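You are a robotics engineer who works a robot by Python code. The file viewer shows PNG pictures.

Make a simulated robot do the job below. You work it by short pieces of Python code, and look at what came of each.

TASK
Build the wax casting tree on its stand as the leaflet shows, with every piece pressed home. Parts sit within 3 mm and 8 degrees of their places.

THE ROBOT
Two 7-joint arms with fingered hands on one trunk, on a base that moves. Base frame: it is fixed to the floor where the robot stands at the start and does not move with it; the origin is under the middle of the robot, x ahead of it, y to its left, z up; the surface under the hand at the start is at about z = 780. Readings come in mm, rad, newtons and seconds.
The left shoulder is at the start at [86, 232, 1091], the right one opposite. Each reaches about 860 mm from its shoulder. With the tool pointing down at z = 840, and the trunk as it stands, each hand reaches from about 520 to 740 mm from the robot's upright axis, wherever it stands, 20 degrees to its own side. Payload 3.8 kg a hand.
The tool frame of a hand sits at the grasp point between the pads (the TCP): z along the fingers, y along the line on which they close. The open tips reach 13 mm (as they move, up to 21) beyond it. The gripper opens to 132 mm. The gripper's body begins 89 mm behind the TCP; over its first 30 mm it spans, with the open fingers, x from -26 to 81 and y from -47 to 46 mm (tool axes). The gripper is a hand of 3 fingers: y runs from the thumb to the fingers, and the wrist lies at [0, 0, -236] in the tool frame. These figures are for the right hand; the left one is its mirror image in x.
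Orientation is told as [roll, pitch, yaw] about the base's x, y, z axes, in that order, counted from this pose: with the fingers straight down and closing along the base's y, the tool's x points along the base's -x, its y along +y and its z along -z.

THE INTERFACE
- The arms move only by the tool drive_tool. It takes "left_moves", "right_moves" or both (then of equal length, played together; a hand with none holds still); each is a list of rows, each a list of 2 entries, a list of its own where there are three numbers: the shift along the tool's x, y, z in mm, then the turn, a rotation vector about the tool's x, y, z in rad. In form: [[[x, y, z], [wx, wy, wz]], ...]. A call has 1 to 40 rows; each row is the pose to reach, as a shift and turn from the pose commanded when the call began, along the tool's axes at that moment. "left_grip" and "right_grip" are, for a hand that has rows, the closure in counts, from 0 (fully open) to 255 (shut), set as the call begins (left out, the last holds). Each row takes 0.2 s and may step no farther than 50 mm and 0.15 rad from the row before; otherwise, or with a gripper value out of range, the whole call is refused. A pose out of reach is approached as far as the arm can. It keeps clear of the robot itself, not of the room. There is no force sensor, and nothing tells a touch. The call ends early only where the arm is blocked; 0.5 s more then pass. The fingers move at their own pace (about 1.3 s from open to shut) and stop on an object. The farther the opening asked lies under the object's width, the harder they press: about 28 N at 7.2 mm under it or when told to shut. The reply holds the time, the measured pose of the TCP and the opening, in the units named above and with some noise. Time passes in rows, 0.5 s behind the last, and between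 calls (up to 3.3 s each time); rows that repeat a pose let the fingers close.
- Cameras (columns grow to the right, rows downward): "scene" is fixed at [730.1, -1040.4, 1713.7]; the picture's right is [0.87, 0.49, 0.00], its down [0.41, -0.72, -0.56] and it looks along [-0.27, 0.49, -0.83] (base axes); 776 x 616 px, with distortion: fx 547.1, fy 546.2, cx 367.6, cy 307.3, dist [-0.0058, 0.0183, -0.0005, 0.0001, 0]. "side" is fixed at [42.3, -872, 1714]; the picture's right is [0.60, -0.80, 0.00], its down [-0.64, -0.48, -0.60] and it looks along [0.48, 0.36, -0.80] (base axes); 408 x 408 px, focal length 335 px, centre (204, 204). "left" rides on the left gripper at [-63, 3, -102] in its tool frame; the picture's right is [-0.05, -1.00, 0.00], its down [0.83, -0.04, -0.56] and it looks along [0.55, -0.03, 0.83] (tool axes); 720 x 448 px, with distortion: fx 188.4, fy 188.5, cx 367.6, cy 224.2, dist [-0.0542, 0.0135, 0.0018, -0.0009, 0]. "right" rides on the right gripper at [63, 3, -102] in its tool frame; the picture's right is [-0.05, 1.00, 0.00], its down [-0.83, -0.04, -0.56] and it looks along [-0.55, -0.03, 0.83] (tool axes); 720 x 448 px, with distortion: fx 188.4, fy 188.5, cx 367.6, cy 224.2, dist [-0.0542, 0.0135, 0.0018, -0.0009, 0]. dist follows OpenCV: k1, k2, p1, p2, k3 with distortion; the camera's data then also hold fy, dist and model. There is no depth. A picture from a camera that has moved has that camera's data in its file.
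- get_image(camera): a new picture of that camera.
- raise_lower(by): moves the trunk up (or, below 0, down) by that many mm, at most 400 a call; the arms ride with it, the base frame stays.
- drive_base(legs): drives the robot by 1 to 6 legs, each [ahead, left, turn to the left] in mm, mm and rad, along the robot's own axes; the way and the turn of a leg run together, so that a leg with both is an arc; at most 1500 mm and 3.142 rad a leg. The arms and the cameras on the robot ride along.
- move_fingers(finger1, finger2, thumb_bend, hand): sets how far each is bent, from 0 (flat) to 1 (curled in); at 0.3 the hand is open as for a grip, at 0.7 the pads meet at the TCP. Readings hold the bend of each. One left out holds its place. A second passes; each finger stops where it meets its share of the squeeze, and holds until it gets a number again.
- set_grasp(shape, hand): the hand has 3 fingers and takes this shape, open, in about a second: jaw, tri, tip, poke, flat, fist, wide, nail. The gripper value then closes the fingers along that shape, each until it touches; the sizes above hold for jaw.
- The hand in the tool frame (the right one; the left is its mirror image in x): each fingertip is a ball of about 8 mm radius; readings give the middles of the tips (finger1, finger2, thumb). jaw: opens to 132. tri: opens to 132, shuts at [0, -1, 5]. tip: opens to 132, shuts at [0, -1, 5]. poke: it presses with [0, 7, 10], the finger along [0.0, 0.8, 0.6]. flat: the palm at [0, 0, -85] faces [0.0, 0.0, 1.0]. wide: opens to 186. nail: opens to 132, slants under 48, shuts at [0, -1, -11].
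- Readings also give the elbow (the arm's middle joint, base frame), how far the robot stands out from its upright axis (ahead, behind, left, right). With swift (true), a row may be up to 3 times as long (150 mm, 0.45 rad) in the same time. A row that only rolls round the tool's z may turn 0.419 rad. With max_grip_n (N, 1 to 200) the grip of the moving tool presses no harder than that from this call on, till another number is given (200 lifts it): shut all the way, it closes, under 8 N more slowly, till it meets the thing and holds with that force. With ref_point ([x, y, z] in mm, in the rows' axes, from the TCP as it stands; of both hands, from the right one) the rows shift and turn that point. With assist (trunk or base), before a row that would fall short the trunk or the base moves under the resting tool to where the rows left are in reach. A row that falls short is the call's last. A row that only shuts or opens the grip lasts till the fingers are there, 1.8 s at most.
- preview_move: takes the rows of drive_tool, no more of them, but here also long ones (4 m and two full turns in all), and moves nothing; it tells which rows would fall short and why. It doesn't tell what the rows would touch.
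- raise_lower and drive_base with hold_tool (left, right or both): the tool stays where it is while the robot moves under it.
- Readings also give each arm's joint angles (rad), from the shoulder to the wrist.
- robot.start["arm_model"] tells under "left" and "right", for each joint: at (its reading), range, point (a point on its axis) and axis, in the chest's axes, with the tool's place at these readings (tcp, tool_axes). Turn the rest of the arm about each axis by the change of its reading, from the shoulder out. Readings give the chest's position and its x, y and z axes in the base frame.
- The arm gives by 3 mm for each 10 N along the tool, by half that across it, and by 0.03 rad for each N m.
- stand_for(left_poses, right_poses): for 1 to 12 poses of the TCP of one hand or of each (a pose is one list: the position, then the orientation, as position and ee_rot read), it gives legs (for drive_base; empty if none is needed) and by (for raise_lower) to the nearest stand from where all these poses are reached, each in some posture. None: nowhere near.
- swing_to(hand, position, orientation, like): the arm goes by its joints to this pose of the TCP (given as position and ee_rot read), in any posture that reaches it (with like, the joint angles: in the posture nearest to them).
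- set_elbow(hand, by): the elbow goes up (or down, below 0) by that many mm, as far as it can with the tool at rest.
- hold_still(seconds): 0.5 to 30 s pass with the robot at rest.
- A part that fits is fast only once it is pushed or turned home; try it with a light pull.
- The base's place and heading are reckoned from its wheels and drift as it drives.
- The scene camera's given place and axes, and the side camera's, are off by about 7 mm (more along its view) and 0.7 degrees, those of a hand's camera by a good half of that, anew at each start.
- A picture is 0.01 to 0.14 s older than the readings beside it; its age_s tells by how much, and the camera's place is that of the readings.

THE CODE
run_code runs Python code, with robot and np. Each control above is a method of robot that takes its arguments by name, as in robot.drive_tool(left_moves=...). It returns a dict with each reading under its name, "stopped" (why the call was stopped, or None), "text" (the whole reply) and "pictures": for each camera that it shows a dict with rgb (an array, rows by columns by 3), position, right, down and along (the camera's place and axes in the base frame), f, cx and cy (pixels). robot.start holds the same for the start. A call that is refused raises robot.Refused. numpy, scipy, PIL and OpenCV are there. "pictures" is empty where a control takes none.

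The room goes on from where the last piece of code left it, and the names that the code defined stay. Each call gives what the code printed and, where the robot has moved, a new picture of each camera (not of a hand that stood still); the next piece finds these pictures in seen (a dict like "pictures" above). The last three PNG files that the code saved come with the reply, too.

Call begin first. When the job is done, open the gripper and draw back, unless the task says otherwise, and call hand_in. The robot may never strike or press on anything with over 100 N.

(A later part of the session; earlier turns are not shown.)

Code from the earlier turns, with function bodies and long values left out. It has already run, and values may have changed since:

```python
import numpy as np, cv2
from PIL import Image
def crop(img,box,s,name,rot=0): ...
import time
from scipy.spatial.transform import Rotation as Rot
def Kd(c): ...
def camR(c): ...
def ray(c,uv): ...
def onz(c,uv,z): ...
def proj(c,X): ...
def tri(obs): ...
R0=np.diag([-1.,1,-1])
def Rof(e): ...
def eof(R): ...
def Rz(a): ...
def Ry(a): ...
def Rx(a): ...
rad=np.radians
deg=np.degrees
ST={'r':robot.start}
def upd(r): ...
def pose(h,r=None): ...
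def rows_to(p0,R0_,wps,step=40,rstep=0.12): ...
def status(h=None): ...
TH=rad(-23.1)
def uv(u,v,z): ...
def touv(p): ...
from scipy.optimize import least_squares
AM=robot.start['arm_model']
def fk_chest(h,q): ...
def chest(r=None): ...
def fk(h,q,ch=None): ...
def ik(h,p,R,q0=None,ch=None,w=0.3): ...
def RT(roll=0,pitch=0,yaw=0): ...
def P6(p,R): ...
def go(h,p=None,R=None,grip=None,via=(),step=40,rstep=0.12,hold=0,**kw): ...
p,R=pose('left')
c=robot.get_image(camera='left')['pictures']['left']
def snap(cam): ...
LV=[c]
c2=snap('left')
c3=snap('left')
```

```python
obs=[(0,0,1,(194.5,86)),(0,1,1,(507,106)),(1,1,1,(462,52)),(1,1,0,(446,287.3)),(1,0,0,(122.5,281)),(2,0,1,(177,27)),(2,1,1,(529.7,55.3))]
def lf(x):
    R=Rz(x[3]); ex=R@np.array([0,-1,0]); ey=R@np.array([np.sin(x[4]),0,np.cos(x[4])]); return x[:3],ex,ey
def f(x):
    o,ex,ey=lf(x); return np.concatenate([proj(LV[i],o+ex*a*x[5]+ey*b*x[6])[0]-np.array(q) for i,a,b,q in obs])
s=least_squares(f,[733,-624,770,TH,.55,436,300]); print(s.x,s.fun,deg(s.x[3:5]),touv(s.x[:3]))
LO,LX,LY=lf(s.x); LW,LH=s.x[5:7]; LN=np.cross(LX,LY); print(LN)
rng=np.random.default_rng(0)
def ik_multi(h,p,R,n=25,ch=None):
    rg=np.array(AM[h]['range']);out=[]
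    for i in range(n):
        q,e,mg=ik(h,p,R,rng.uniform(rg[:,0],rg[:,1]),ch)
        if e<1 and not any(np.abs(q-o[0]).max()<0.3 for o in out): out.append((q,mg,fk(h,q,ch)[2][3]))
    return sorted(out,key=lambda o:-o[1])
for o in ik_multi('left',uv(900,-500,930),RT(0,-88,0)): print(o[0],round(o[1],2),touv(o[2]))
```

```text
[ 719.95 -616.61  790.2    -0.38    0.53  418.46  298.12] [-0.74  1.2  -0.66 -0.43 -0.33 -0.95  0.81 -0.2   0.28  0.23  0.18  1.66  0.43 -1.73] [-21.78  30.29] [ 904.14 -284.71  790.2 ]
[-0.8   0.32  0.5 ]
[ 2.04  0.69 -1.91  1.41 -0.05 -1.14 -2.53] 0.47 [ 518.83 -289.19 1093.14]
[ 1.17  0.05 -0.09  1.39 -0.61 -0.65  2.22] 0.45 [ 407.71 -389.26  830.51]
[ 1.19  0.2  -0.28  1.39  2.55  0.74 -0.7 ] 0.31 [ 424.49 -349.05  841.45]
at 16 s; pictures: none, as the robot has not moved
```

```python
def leafpose(a,b,d=35,roll=0,off=55):
    # camera looks at leaflet point (a,b) mm; TCP d mm off the plane
    z=-LN; x=-LY; x=Rot.from_rotvec(z*rad(roll)).apply(x); y=np.cross(z,x)
    R=np.array([x,y,z]).T
    return LO+LX*a+LY*b+LN*d+x*off,R
for roll in (0,180,90,-90):
  for a,b in [(330,50),(180,50),(160,130),(360,215)]:
    p,R=leafpose(a,b,roll=roll)
    print(roll,a,b,touv(p),[(o[0],round(o[1],2),round(o[2][2])) for o in ik_multi('left',p,R,8)[:2]])
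```

```text
0 330 50 [ 878.99 -615.37  803.53] [(array([ 1.39, -0.02, -0.35,  0.99, -0.39, -1.03,  2.42]), np.float64(0.39), 883), (array([ 2.04,  0.31, -1.92,  1.01, -2.49,  0.9 ,  0.28]), np.float64(0.37), 1062)]
0 180 50 [ 875.54 -465.41  803.53] [(array([ 1.15,  0.15, -0.13,  1.37, -0.21, -1.04,  2.06]), np.float64(0.55), 829), (array([ 1.9 ,  0.76, -1.75,  1.4 , -2.75,  0.91,  0.23]), np.float64(0.11), 1060)]
0 160 130 [ 915.42 -444.49  872.61] [(array([ 1.32,  0.2 , -0.05,  1.28, -0.12, -1.1 ,  1.96]), np.float64(0.6), 874), (array([ 1.95,  0.81, -1.65,  1.3 , -2.58,  0.84, -0.02]), np.float64(0.28), 1085)]
0 360 215 [ 962.87 -643.45  946.01] []
180 330 50 [ 934.45 -614.1   898.52] [(array([ 1.87,  0.25, -1.09,  0.72,  0.37, -0.98, -0.41]), np.float64(0.65), 1026), (array([ 1.72, -0.23,  0.45,  0.71,  2.36,  0.86,  2.06]), np.float64(0.17), 970)]
180 180 50 [ 931.   -464.14  898.52] [(array([ 1.66,  0.65, -0.96,  1.19,  0.39, -1.02, -0.51]), np.float64(0.98), 999), (array([ 1.5 , -0.16,  0.54,  1.18,  2.68,  0.99,  1.56]), np.float64(0.19), 909)]
180 160 130 [ 970.88 -443.22  967.6 ] [(array([ 1.79,  0.62, -0.86,  0.96,  0.51, -0.98, -0.74]), np.float64(0.93), 1037), (array([ 1.92,  0.69, -1.21,  0.97, -2.44,  0.88,  2.57]), np.float64(0.42), 1076)]
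180 360 215 [1018.34 -642.18 1040.99] []
90 330 50 [ 905.45 -559.75  851.02] [(array([ 1.64,  0.42, -0.98,  1.1 ,  0.2 , -1.08,  1.19]), np.float64(0.82), 968)]
90 180 50 [ 902.01 -409.79  851.02] [(array([ 1.45,  0.76, -0.85,  1.38,  0.3 , -1.01,  1.06]), np.float64(1.0), 956), (array([ 1.88,  0.9 , -1.62,  1.39, -2.66,  0.83, -1.56]), np.float64(0.2), 1072)]
90 160 130 [ 941.89 -388.87  920.1 ] [(array([ 1.62,  0.79, -0.88,  1.21,  0.5 , -0.96,  0.92]), np.float64(1.05), 1007), (array([ 2.  ,  0.9 , -1.62,  1.22, -2.42,  0.73, -1.8 ]), np.float64(0.45), 1106)]
90 360 215 [ 989.34 -587.83  993.5 ] []
-90 330 50 [ 907.98 -669.72  851.02] [(array([ 1.91,  0.08, -1.32,  0.55,  0.44, -0.91, -1.8 ]), np.float64(0.48), 1020), (array([ 2.06,  0.08, -1.85,  0.55, -2.26,  0.81,  1.51]), np.float64(0.48), 1051)]
-90 180 50 [ 904.54 -519.76  851.02] [(array([ 2.  ,  0.62, -1.75,  1.21, -2.57,  0.89,  1.68]), np.float64(0.29), 1081), (array([ 2.33, -0.38,  2.43,  1.2 ,  2.44,  0.25, -1.21]), np.float64(0.02), 1087)]
-90 160 130 [ 944.41 -498.84  920.1 ] [(array([ 1.91,  0.63, -1.34,  1.06,  0.6 , -0.93, -1.9 ]), np.float64(1.02), 1064), (array([ 1.61, -0.17,  0.56,  1.05,  2.59,  0.96,  0.08]), np.float64(0.24), 939)]
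-90 360 215 [ 991.87 -697.8   993.5 ] []
at 16 s; pictures: none, as the robot has not moved
```

```python
def swing(h,p,R,like=None):
    a=dict(hand=h,position=[float(x) for x in p],orientation=[float(x) for x in eof(R)])
    if like is not None: a['like']=[float(x) for x in like]
    return upd(robot.swing_to(**a))
go('left',uv(790,-560,1090))
p,R=leafpose(230,110,d=190,roll=180); print(touv(p))
q,e,mg=ik('left',p,R,[1.66,0.65,-0.96,1.19,0.39,-1.02,-0.51]);print(q,e,mg)
swing('left',p,R,q); status('left')
upd(robot.set_grasp(shape='wide',hand='left'))
p,R=leafpose(330,50,d=60,roll=180); go('left',p,R,hold=2); status('left')
print(ST['r']['left_fingertips'])
```

```text
[ 828.6  -516.51 1028.5 ]
[ 2.06  0.85 -1.28  1.65  0.7  -1.35 -0.19] 0.0011346978164500567 0.6606592980174144
left [ 559.6 -798.9 1027.8] rot deg [ -0.23  59.82 158.02] open 131.9 q [ 2.04  0.84 -1.26  1.65  0.69 -1.36 -0.21] elb [ 365.3 -426.3 1122.7]
t 22.9 base [-124.9, -577.8, -0.394] chest [-86.3, -592.7, 1073.6] trunk [-375.0, 106.0] out [741.0, 280.0, 390.0, 616.0]
left [ 598.2 -923.   912.1] rot deg [  0.4   59.42 158.77] open 186.0 q [ 1.96  0.36 -1.33  0.93  0.53 -1.05 -0.25] elb [ 323.3 -558.6 1055.8]
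t 25.4 base [-124.9, -577.7, -0.394] chest [-86.1, -592.5, 1073.6] trunk [-375.0, 106.0] out [810.0, 280.0, 304.0, 616.0]
[[-11.5, 101.5, -13.4], [12.0, 102.1, -13.5], [0.1, -101.7, -16.6]]
at 25 s; pictures: scene, left, side
```

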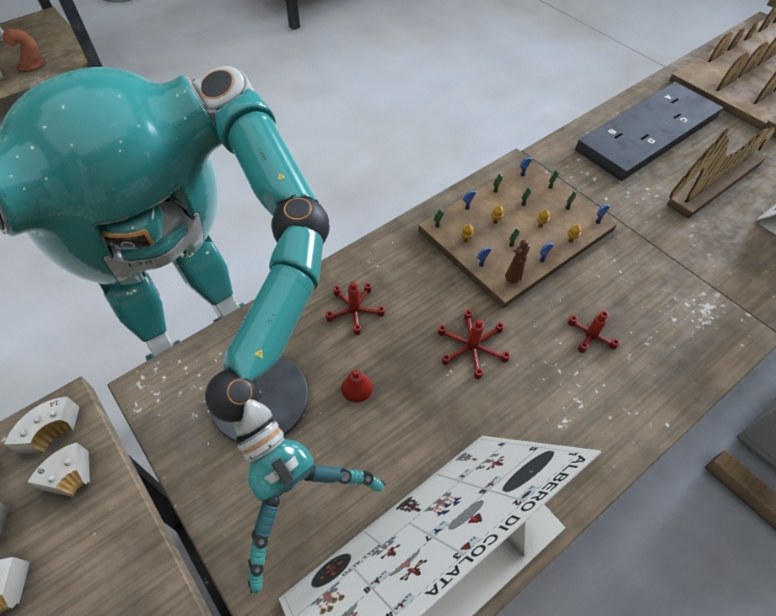

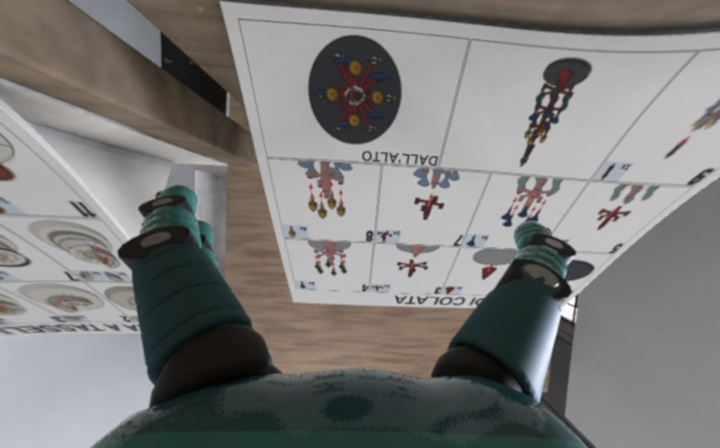

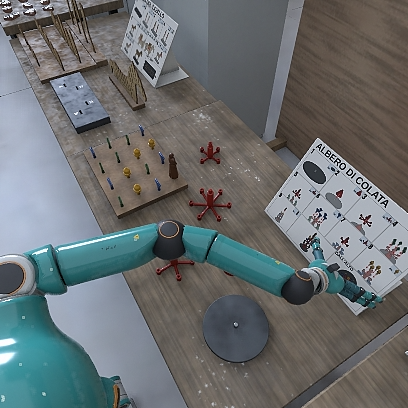

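```python
def warp_plane(c,o,ex,ey,a0,a1,b0,b1,s):
    a=np.arange(a0,a1,1/s);b=np.arange(b1,b0,-1/s)
    A,B=np.meshgrid(a,b); X=o+A[...,None]*ex+B[...,None]*ey
    Xc=(X.reshape(-1,3)-np.array(c['position']))@camR(c)
    K,d=Kd(c); x=Xc[:,0]/Xc[:,2];y=Xc[:,1]/Xc[:,2];r2=x*x+y*y
    k=1+d[0]*r2+d[1]*r2*r2+d[4]*r2**3
    xd=x*k+2*d[2]*x*y+d[3]*(r2+2*x*x); yd=y*k+d[2]*(r2+2*y*y)+2*d[3]*x*y
    mx=(K[0,0]*xd+K[0,2]).reshape(A.shape).astype(np.float32);my=(K[1,1]*yd+K[1,2]).reshape(A.shape).astype(np.float32)
    return cv2.remap(c['rgb'],mx,my,cv2.INTER_CUBIC)
def stack(ims):
    ref=cv2.cvtColor(ims[0],cv2.COLOR_RGB2GRAY).astype(np.float32);acc=[ims[0].astype(float)]
    for im in ims[1:]:
        g=cv2.cvtColor(im,cv2.COLOR_RGB2GRAY).astype(np.float32);H=np.eye(3,dtype=np.float32)
        try:
            _,H=cv2.findTransformECC(ref,g,H,cv2.MOTION_HOMOGRAPHY,(3,60,1e-6),None,15)
            acc.append(cv2.warpPerspective(im,H,im.shape[1::-1],flags=cv2.INTER_CUBIC|cv2.WARP_INVERSE_MAP,borderMode=cv2.BORDER_REPLICATE).astype(float))
        except Exception as e: print('ecc fail')
    return np.mean(acc,0)
def sharp(im,s=5,k=1.5,gamma=0.7):
    im=im.astype(np.float32); o=im+k*(im-cv2.GaussianBlur(im,(0,0),s))
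    return (255*(np.clip(o,0,255)/255)**gamma).astype(np.uint8)
def save(im,n): Image.fromarray(np.ascontiguousarray(np.clip(im,0,255).astype(np.uint8))).save(n)
TV=[]
for da,db in [(0,0),(3,4),(-4,7),(6,10),(-2,13)]:
    p,R=leafpose(338+da,52+db,d=20,roll=180); go('left',p,R,hold=1); TV.append(snap('left'))
ims=[warp_plane(c,LO,LX,LY,285,385,0,100,10) for c in TV]
TVs=stack(ims); save(sharp(TVs),'a.png'); status('left')
```

```text
short by [-0.65  2.43  2.19] 0.33354114505816007 
left [ 634.8 -946.   902.5] rot deg [ -0.06  59.76 157.85] open 186.0 q [ 1.95  0.04 -0.77  0.28  0.2  -0.76 -0.61] elb [ 262.4 -630.7 1043. ]
t 30.7 base [-124.9, -577.8, -0.394] chest [-86.0, -591.6, 1075.1] trunk [-375.0, 106.0] out [853.0, 280.0, 317.0, 616.0]
at 31 s; pictures: scene, left, side, a.png
```

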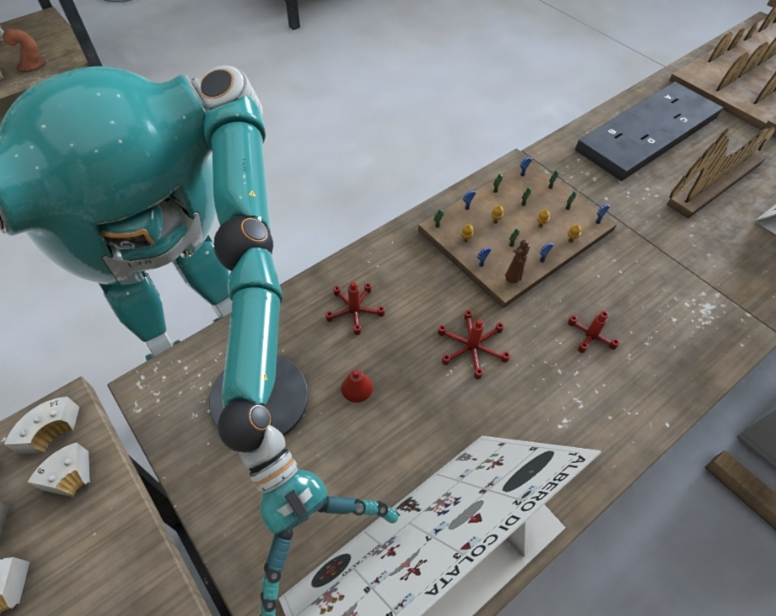

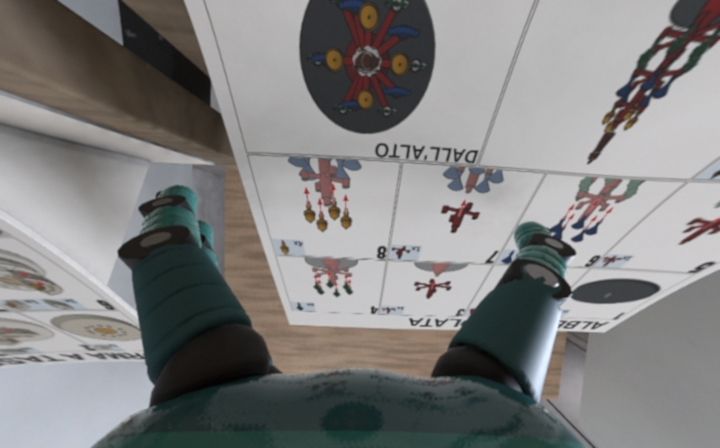

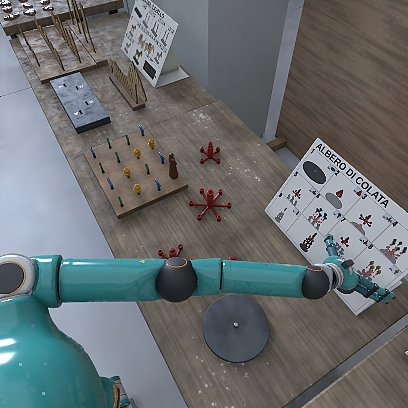

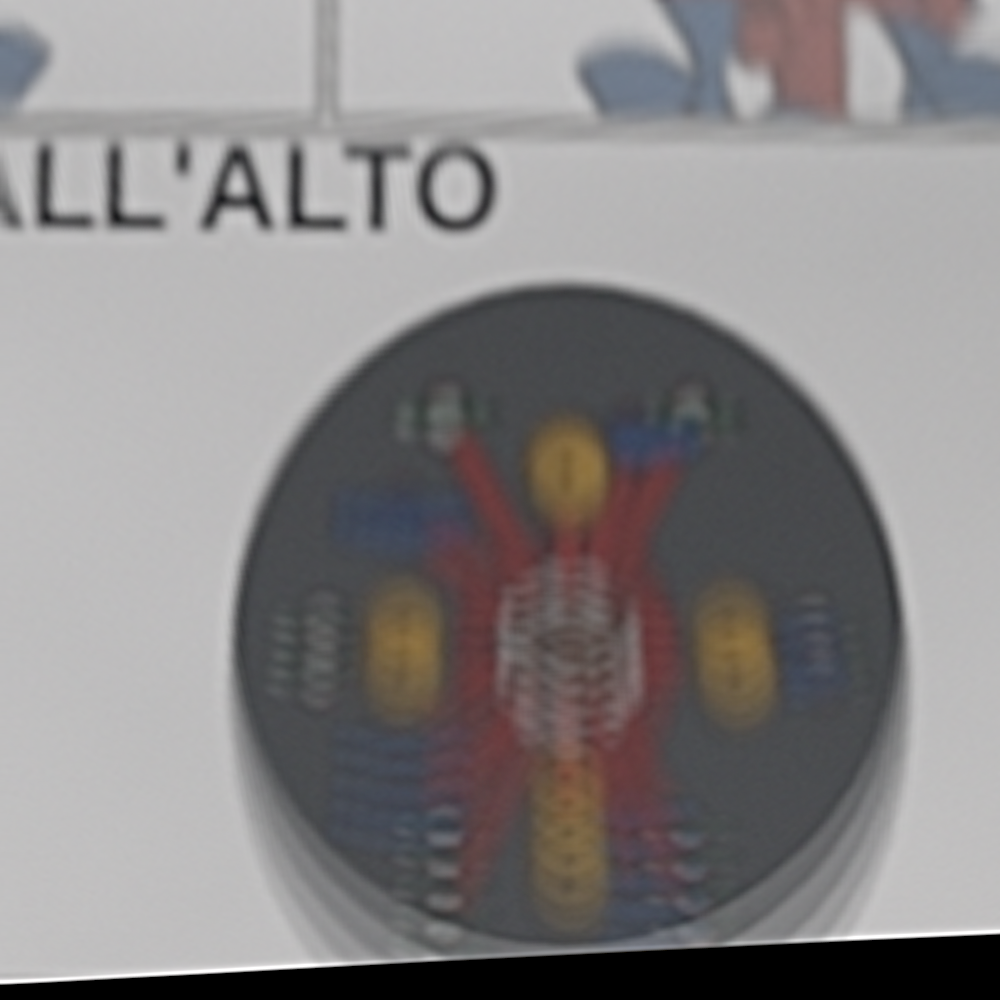

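```python
def stack(ims):
    ref=cv2.cvtColor(ims[0],cv2.COLOR_RGB2GRAY).astype(np.float32);acc=ims[0].astype(float);w=(ims[0].sum(2)>0).astype(float)
    m0=cv2.erode((ims[0].sum(2)>0).astype(np.uint8),np.ones((15,15)));acc=acc*m0[...,None];w=m0.astype(float)
    for im in ims[1:]:
        g=cv2.cvtColor(im,cv2.COLOR_RGB2GRAY).astype(np.float32);H=np.eye(3,dtype=np.float32)[:2]
        m=cv2.erode((im.sum(2)>0).astype(np.uint8),np.ones((41,41)))*cv2.erode(m0,np.ones((41,41)))
        try:
            _,H=cv2.findTransformECC(ref,g,H,cv2.MOTION_AFFINE,(3,60,1e-6),m,9)
            mm=cv2.warpAffine(m,H,im.shape[1::-1],flags=cv2.INTER_NEAREST|cv2.WARP_INVERSE_MAP)
            acc+=cv2.warpAffine(im,H,im.shape[1::-1],flags=cv2.INTER_CUBIC|cv2.WARP_INVERSE_MAP).astype(float)*mm[...,None];w+=mm
        except Exception as e: print('ecc fail')
    return acc/np.maximum(w,1e-6)[...,None]
ims=[warp_plane(c,LO,LX,LY,303,381,-2,76,13) for c in TV]
TVs=stack(ims); save(sharp(TVs,6,1.5,0.55),'a.png')
```

```text
at 31 s; pictures: a.png
```

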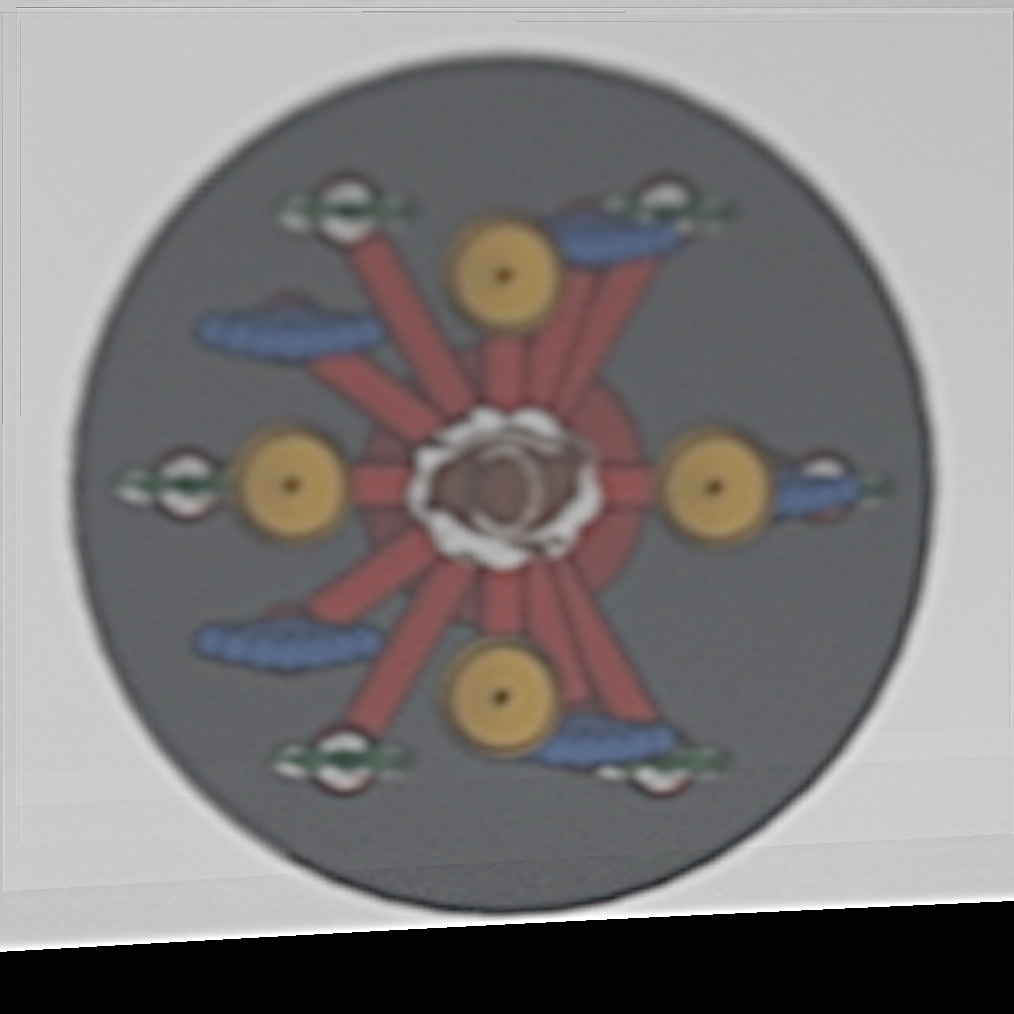

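```python
def panel(a,b,w,h,s,d=22,off=62,n=3):
    cs=[]
    for da,db in [(0,0),(3,3),(-4,-3),(5,-5)][:n]:
        p,R=leafpose(a+da,b+db,d=d,roll=180,off=off); go('left',p,R,hold=1); cs.append(snap('left'))
    ims=[warp_plane(c,LO,LX,LY,a-w/2,a+w/2,b-h/2,b+h/2,s) for c in cs]
    return sharp(stack(ims),s*0.45,1.3,0.6),cs
p,R=leafpose(300,45,d=45,roll=180); go('left',p,R)
A1,cs1=panel(187,42,70,84,11,off=42)
A2,cs2=panel(55,42,70,84,11,off=42)
save(np.hstack([A1,A2]),'a.png')
A3,cs3=panel(55,125,100,88,7,off=42)
A4,cs4=panel(158,125,100,88,7,off=42)
A5,cs5=panel(260,125,100,88,7,off=42)
save(np.hstack([A3,A4]),'b.png');save(A5,'c.png')
status('left')
```

```text
short by [-2.03  3.45  0.3 ] 0.27626462078914593 
left [ 683.9 -879.4  943.6] rot deg [  0.23  60.1  158.25] open 186.0 q [ 1.86  0.33 -0.81  0.66  0.34 -0.91 -0.7 ] elb [ 323.3 -561.1 1033.3]
t 46.2 base [-124.9, -577.8, -0.394] chest [-86.1, -591.9, 1074.6] trunk [-375.0, 106.0] out [873.0, 280.0, 305.0, 617.0]
at 46 s; pictures: scene, left, side, a.png, b.png, c.png
```

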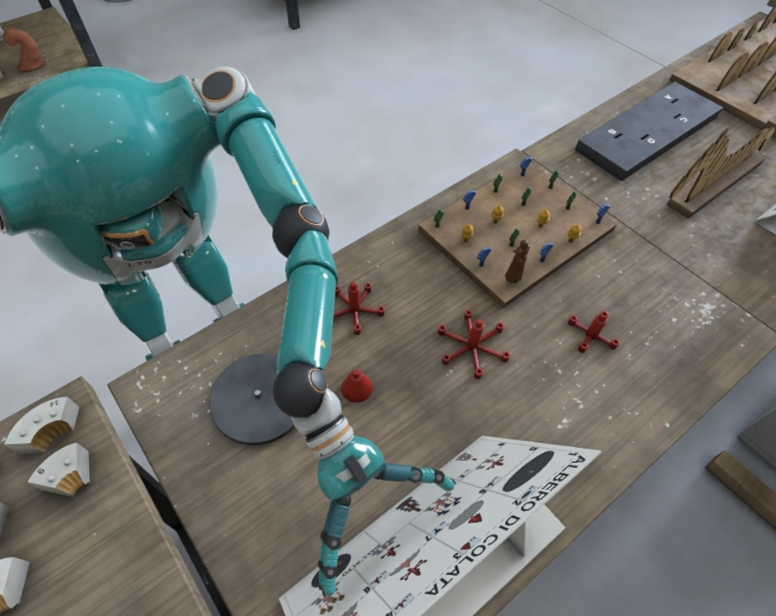

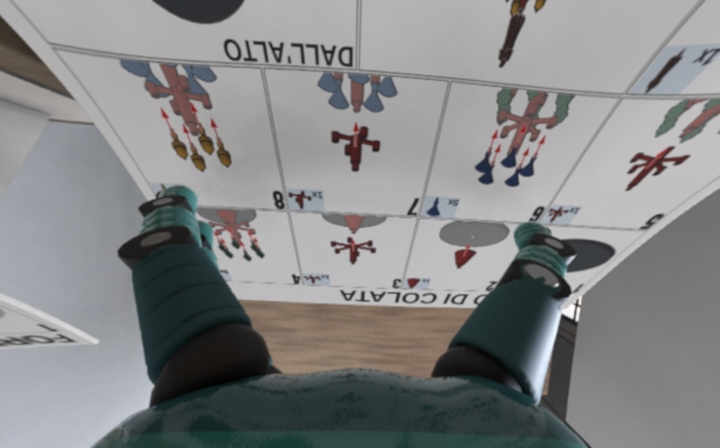

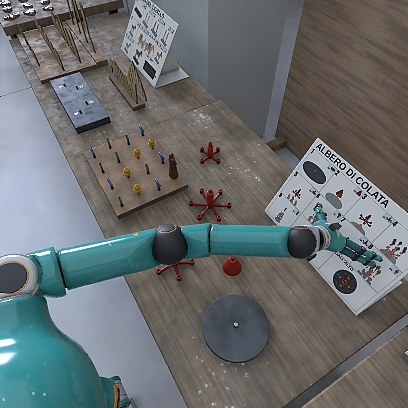

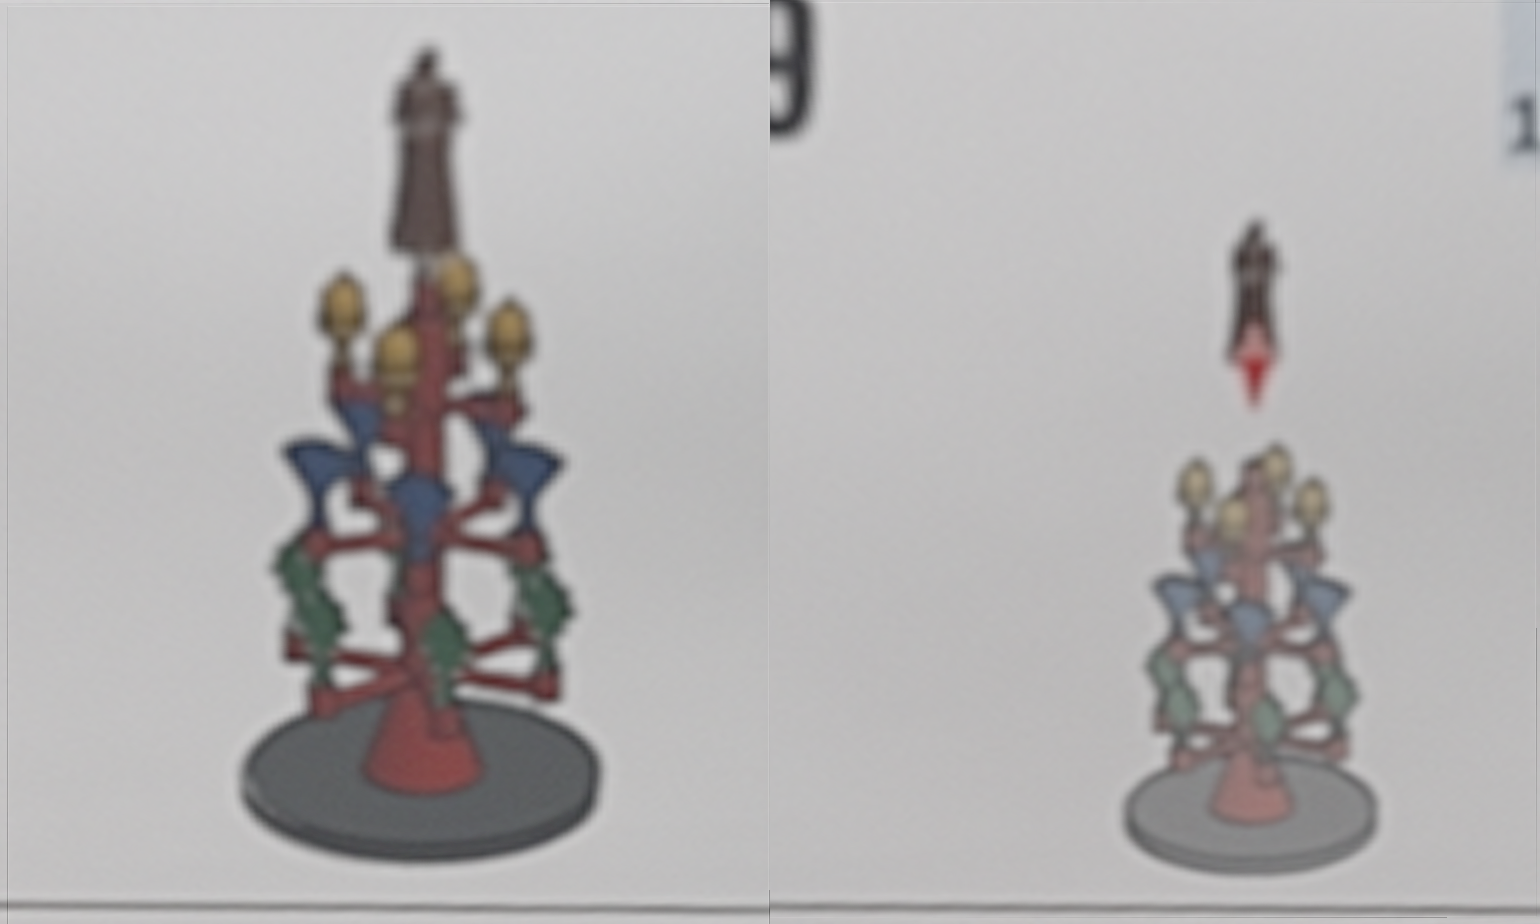

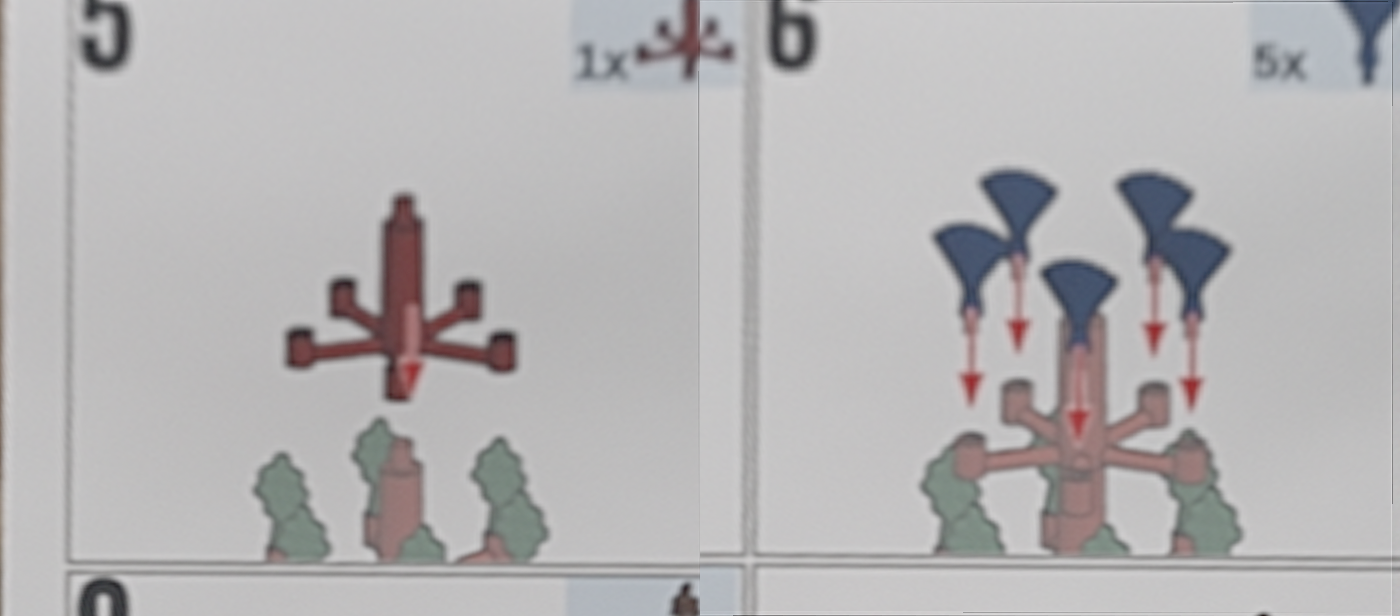

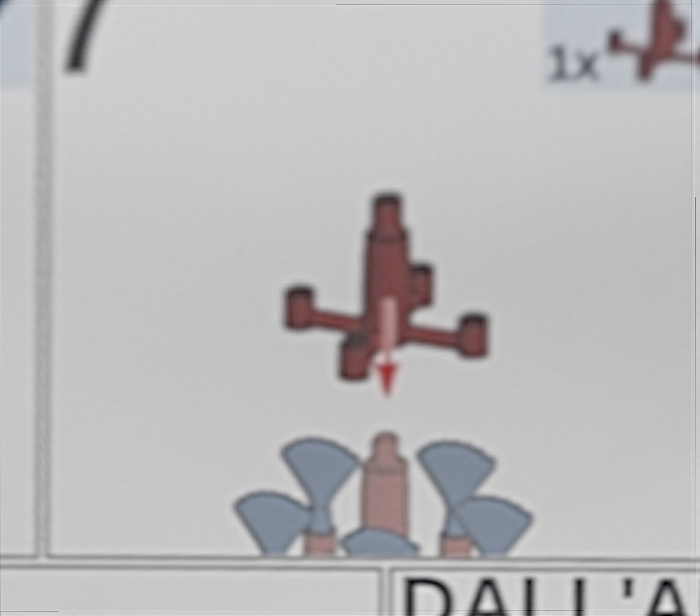

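```python
p,R=leafpose(230,100,d=150,roll=180); go('left',p,R,hold=2)
rs=[];t0=time.time()
for i in range(10):
    r=robot.get_image(camera='left'); c=r['pictures']['left']
    if i==0: print(r.keys()); print(r['text'])
    rs.append((r,c))
print('wall',time.time()-t0)
print(np.array([c['position'] for r,c in rs]))
print(np.array([c['along'] for r,c in rs]).std(0)*1000)
if 'left_position' in rs[0][0]:
    print(np.array([r['left_position']+list(np.array(r['left_ee_rot'])*1000) for r,c in rs]))
    for r,c in rs[:4]:
        p,R=pose('left',r); print(R.T@(c['position']-p), (R.T@camR(c)).T.ravel()*100)
g=[cv2.cvtColor(c['rgb'],cv2.COLOR_RGB2GRAY).astype(np.float32) for r,c in rs]
print([np.round(cv2.phaseCorrelate(g[0][:180],x[:180])[0],2) for x in g], np.std(g,0).mean())
```

```text
short by [ 2.29  2.23 -2.09] 0.5216379999870719 
dict_keys(['stopped', 'text', 'taken', 'pictures'])
taken
wall 8.385295391082764
[[ 477.2 -767.7  996.7]
 [ 477.2 -767.7  996.7]
 [ 477.2 -767.7  996.7]
 [ 477.2 -767.7  996.7]
 [ 477.2 -767.7  996.7]
 [ 477.2 -767.7  996.7]
 [ 477.2 -767.7  996.7]
 [ 477.2 -767.7  996.7]
 [ 477.2 -767.7  996.7]
 [ 477.2 -767.7  996.7]]
[0. 0. 0.]
[array([0., 0.]), array([ 0.01, -0.01]), array([-0.01, -0.  ]), array([-0.01, -0.01]), array([ 0.  , -0.01]), array([-0., -0.]), array([ 0.01, -0.02]), array([0., 0.]), array([-0.  , -0.01]), array([ 0.  , -0.01])] 3.9654267
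at 48 s; pictures: scene, left, side
```

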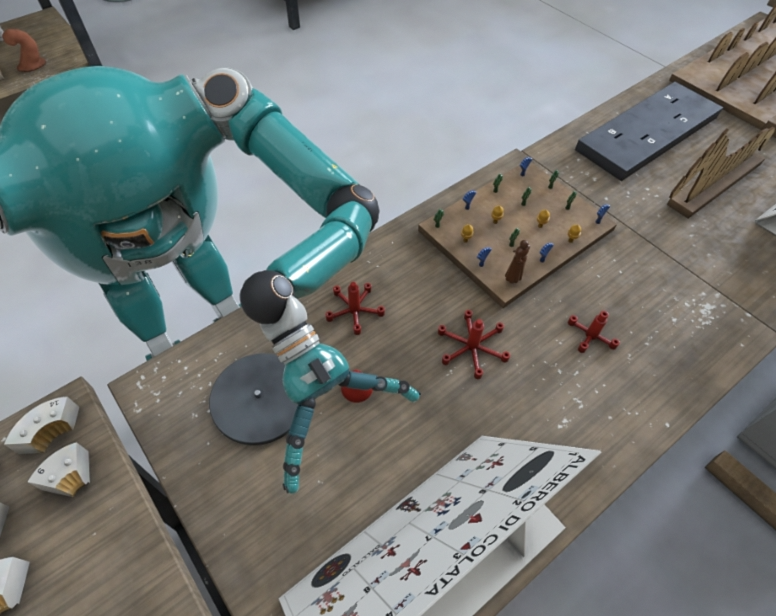

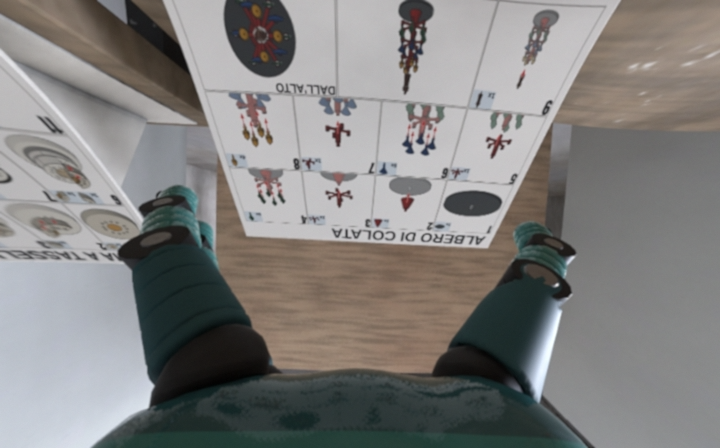

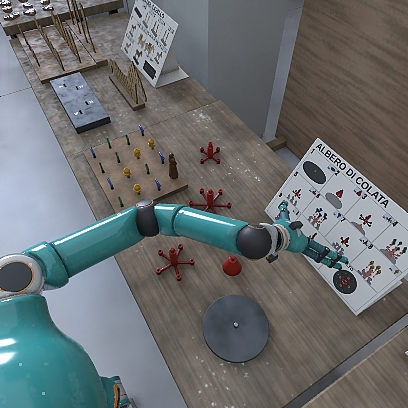

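```python
out=[]
for i in range(8):
    r=upd(robot.hold_still(seconds=0.5)); c=snap('left'); p,R=pose('left')
    out.append(np.r_[p,c['position'],R.T@(c['position']-p),(R.T@camR(c)).T.ravel()*100])
out=np.array(out);print(out);print(out.mean(0),out.std(0))
print(r['text'])
```

```text
[[ 589.   -808.9   997.9   477.   -767.8   997.    -61.46    3.62 -102.19   -5.19  -99.86    0.06   83.13   -4.35  -55.4    55.33   -2.82   83.25]
 [ 588.9  -809.    998.    476.9  -767.8   997.1   -61.48    3.52 -102.22   -5.19  -99.87    0.08   83.12   -4.37  -55.42   55.34   -2.81   83.24]
 [ 588.9  -809.    998.    476.9  -767.8   997.1   -61.48    3.52 -102.22   -5.19  -99.86    0.09   83.13   -4.37  -55.41   55.34   -2.81   83.24]
 [ 588.9  -809.    997.9   477.   -767.8   997.    -61.43    3.49 -102.14   -5.2   -99.86    0.08   83.13   -4.36  -55.41   55.34   -2.81   83.25]
 [ 589.   -808.9   997.9   477.   -767.8   997.1   -61.38    3.62 -102.24   -5.2   -99.86    0.08   83.13   -4.36  -55.41   55.34   -2.82   83.25]
 [ 589.   -808.9   997.9   477.   -767.8   997.1   -61.38    3.62 -102.24   -5.2   -99.86    0.08   83.13   -4.36  -55.41   55.34   -2.82   83.25]
 [ 588.9  -809.    997.9   477.   -767.8   997.1   -61.35    3.49 -102.2    -5.2   -99.86    0.08   83.13   -4.36  -55.41   55.34   -2.81   83.25]
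 [ 588.9  -809.    997.9   477.   -767.8   997.1   -61.35    3.49 -102.2    -5.2   -99.86    0.08   83.13   -4.36  -55.41   55.34   -2.81   83.24]]
[ 588.94 -808.96  997.92  476.98 -767.8   997.08  -61.41    3.54 -102.21   -5.19  -99.86    0.08   83.13   -4.36  -55.41   55.34   -2.82   83.25] [0.05 0.05 0.04 0.04 0.   0.04 0.05 0.06 0.03 0.   0.   0.01 0.   0.01 0.   0.   0.01 0.  ]
time_s: 51.6
left_position: [588.9, -809.0, 997.9]
left_ee_rot: [0.011, 1.037, 2.769]
left_opening: 186.0
left_shape: wide
left_bend: [0.02, 0.02, 0.0]
left_fingertips: [[-11.5, 101.5, -13.4], [12.0, 102.1, -13.5], [0.1, -101.7, -16.6]]
left_joint angles: [1.693, 0.62, -0.766, 1.508, 0.374, -1.429, -0.56]
left_elbow: [355.0, -456.0, 1008.6]
right_position: [4.6, -1051.2, 1091.5]
right_ee_rot: [-0.001, 0.001, -0.397]
right_opening: 132.0
right_shape: jaw
right_bend: [0.3, 0.3, 0.3]
right_fingertips: [[11.5, 73.7, 5.7], [-11.6, 73.6, 5.3], [0.1, -74.7, 3.6]]
right_joint angles: [-1.091, 1.805, 2.217, 2.011, -1.0, 2.009, 2.3]
right_elbow: [-248.3, -1112.8, 1186.6]
trunk travel left (down, up): [-375.0, 106.0]
robot x, y, heading: [-124.9, -577.8, -0.394]
stands out: [758.0, 280.0, 372.0, 616.0]
chest position: [-86.2, -591.6, 1075.5]
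chest axes: [[0.8239, -0.3469, -0.4482], [0.3881, 0.9216, 0.0], [0.413, -0.1739, 0.8939]]
at 52 s; pictures: scene, side
```

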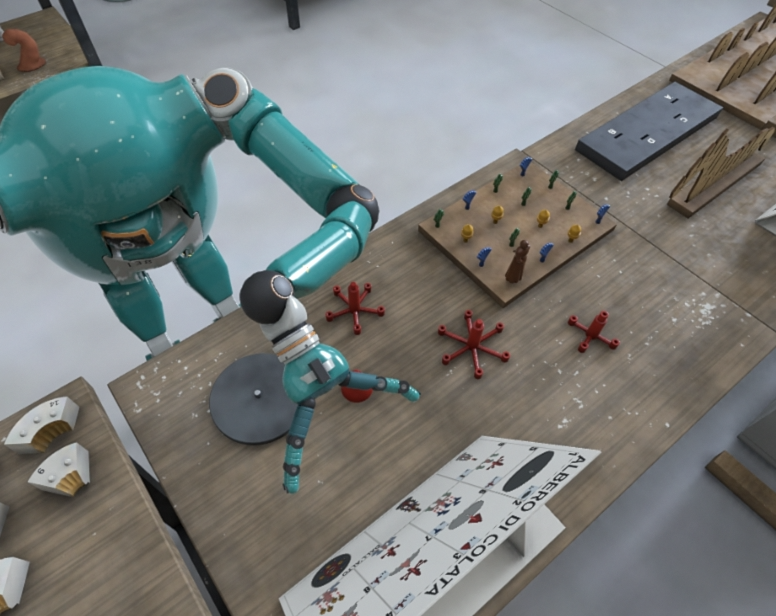

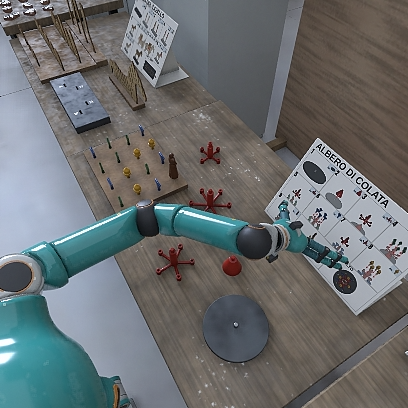

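```python
def view(h,n=1):
    c=dict(snap(h))
    if n>1:
        ims=[c['rgb'].astype(np.float32)]+[snap(h)['rgb'].astype(np.float32) for i in range(n-1)]
        c['rgb']=np.clip(np.mean(ims,0)+.5,0,255).astype(np.uint8)
    c['h']=h; c['tcp']=pose(h); c['q']=np.array(ST['r'][h+'_joint angles']); c['tips']=np.array(ST['r'][h+'_fingertips']); c['base']=np.array(ST['r']['robot x, y, heading'])
    return c
def RTz(pitch,yaw,roll):
    # tool leaning forward by pitch (0 down, 90 level) toward table-heading yaw, then rolled about its own z
    return Rz(TH+rad(yaw))@Ry(-rad(pitch))@R0@Rz(rad(roll))
plan=[((820,-500,1000),60,0,180),((800,-450,960),50,-20,150),((820,-420,960),60,-25,110),((800,-420,1000),40,-10,90),((780,-450,980),25,0,120),
      ((760,-480,950),15,0,160),((720,-520,930),5,0,190),((760,-520,960),20,15,220),((800,-560,980),45,15,250),((830,-560,1000),65,5,270),((840,-520,960),70,-15,230),((850,-480,930),60,-10,190),((800,-400,940),45,-35,180),((700,-400,950),20,-40,200)]
q=ST['r']['left_joint angles']
for u,pi,ya,ro in plan:
    q,e,mg=ik('left',uv(*u),RTz(pi,ya,ro),q); print(q,round(e,2),round(mg,2),touv(fk('left',q)[2][3]))
```

```text
[ 1.98  0.9  -1.28  1.73  0.64 -1.32 -0.17] 0.0 0.69 [ 498.45 -224.77 1111.59]
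[ 1.75  1.13 -1.06  1.78  0.98 -1.03 -0.21] 0.0 0.73 [ 456.12 -146.73 1080.09]
[ 1.51  1.17 -0.86  1.77  0.9  -0.81  0.32] 0.0 0.74 [ 429.68 -119.27 1038.19]
[ 1.99  1.13 -1.19  1.65  1.22 -1.23  0.86] 0.0 0.78 [ 463.44 -164.71 1135.17]
[ 2.15  0.96 -1.36  1.44  1.44 -1.4   0.46] 0.0 0.6 [ 488.18 -222.64 1163.81]
[ 2.17  0.85 -1.42  1.32  1.59 -1.45 -0.27] 0.0 0.55 [ 500.98 -256.41 1160.5 ]
[ 2.19  0.74 -1.46  1.25  1.75 -1.52 -0.77] 0.0 0.49 [ 509.   -289.44 1159.17]
[ 2.24  0.73 -1.47  1.29  1.52 -1.48 -0.95] 0.0 0.52 [ 507.05 -298.47 1172.64]
[ 2.23  0.62 -1.5   1.39  1.05 -1.46 -1.22] 0.0 0.55 [ 512.71 -332.41 1163.03]
[ 2.08  0.69 -1.41  1.57  0.55 -1.4  -1.56] 0.0 0.61 [ 516.92 -297.47 1120.78]
[ 1.64  0.89 -1.05  1.73  0.32 -0.99 -1.23] 0.0 0.78 [ 483.19 -200.27 1020.18]
[ 1.66  0.91 -1.06  1.65  0.52 -1.05 -0.62] 0.0 0.86 [ 482.87 -196.03 1030.2 ]
[ 1.61  1.21 -0.91  1.63  1.39 -0.95 -1.37] 0.0 0.88 [ 432.18 -119.   1064.24]
[ 1.96  1.26 -1.22  1.72  1.68 -1.32 -1.69] 0.0 0.68 [ 435.79 -130.28 1138.74]
at 52 s; pictures: none, as the robot has not moved
```

```python
CL=[]
for u,pi,ya,ro in plan:
    go('left',uv(*u),RTz(pi,ya,ro),hold=2); upd(robot.hold_still(seconds=0.5)); CL.append(view('left'))
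    c=CL[-1];p,R=c['tcp']
    print(R.T@(c['position']-p), c['position']-p-R@np.array([-63,3,-102]),c['q'])
save(np.vstack([np.hstack([cv2.resize(c['rgb'],(360,224),interpolation=cv2.INTER_AREA) for c in (CL+CL)[i:i+4]]) for i in range(0,16,4)]),'a.png')
```

```text
short by [ 0.31 -2.97 -0.5 ] 0.4899214380204145 
[ -62.99    3.1  -102.26] [-0.24 -0.01  0.14] [ 1.64  0.69 -0.75  1.71  0.38 -1.53 -0.53]
[ -63.      1.44 -103.19] [-0.12  1.95  0.15] [ 1.4   0.83 -0.45  1.77  0.76 -1.37 -0.52]
[ -61.38    4.83 -102.36] [ 1.22 -0.02  2.15] [ 1.21  0.73 -0.2   1.76  0.73 -1.21 -0.12]
[ -62.17    5.58 -102.39] [ 1.91 -0.26  1.95] [ 1.52  0.62 -0.23  1.62  0.62 -1.79  0.44]
[ -63.25    4.75 -102.4 ] [ 0.58 -1.43  0.95] [ 1.72  0.66 -0.51  1.43  0.84 -1.9   0.23]
[ -60.58    4.14 -100.09] [ 2.73 -1.42 -1.15] [ 1.86  0.71 -0.82  1.32  1.17 -1.8  -0.33]
[ -63.19    2.38 -102.15] [0.17 0.62 0.14] [ 1.94  0.64 -0.96  1.24  1.37 -1.82 -0.79]
[ -63.71    1.96 -102.47] [0.13 1.25 0.49] [ 2.01  0.65 -1.04  1.29  1.2  -1.74 -1.  ]
[ -61.73    2.12 -102.73] [ 0.24 -0.93  1.42] [ 2.11  0.61 -1.28  1.41  0.9  -1.58 -1.3 ]
[ -63.17    2.23 -103.  ] [-0.49  0.33  1.12] [ 2.13  0.7  -1.47  1.57  0.59 -1.38 -1.54]
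[ -61.59    3.09 -102.16] [-0.6  -0.97  0.84] [ 1.78  0.94 -1.26  1.75  0.33 -0.95 -1.06]
[ -62.76    2.47 -101.53] [0.74 0.09 0.05] [ 1.65  0.9  -1.04  1.66  0.51 -1.05 -0.62]
[ -62.39    3.03 -102.81] [-0.1   0.11  1.  ] [ 1.65  1.23 -0.99  1.62  1.42 -0.9  -1.37]
[ -61.99    1.28 -101.48] [ 1.86 -0.88  0.03] [ 1.87  1.24 -1.07  1.72  1.63 -1.41 -1.7 ]
at 81 s; pictures: scene, left, side, a.png
```

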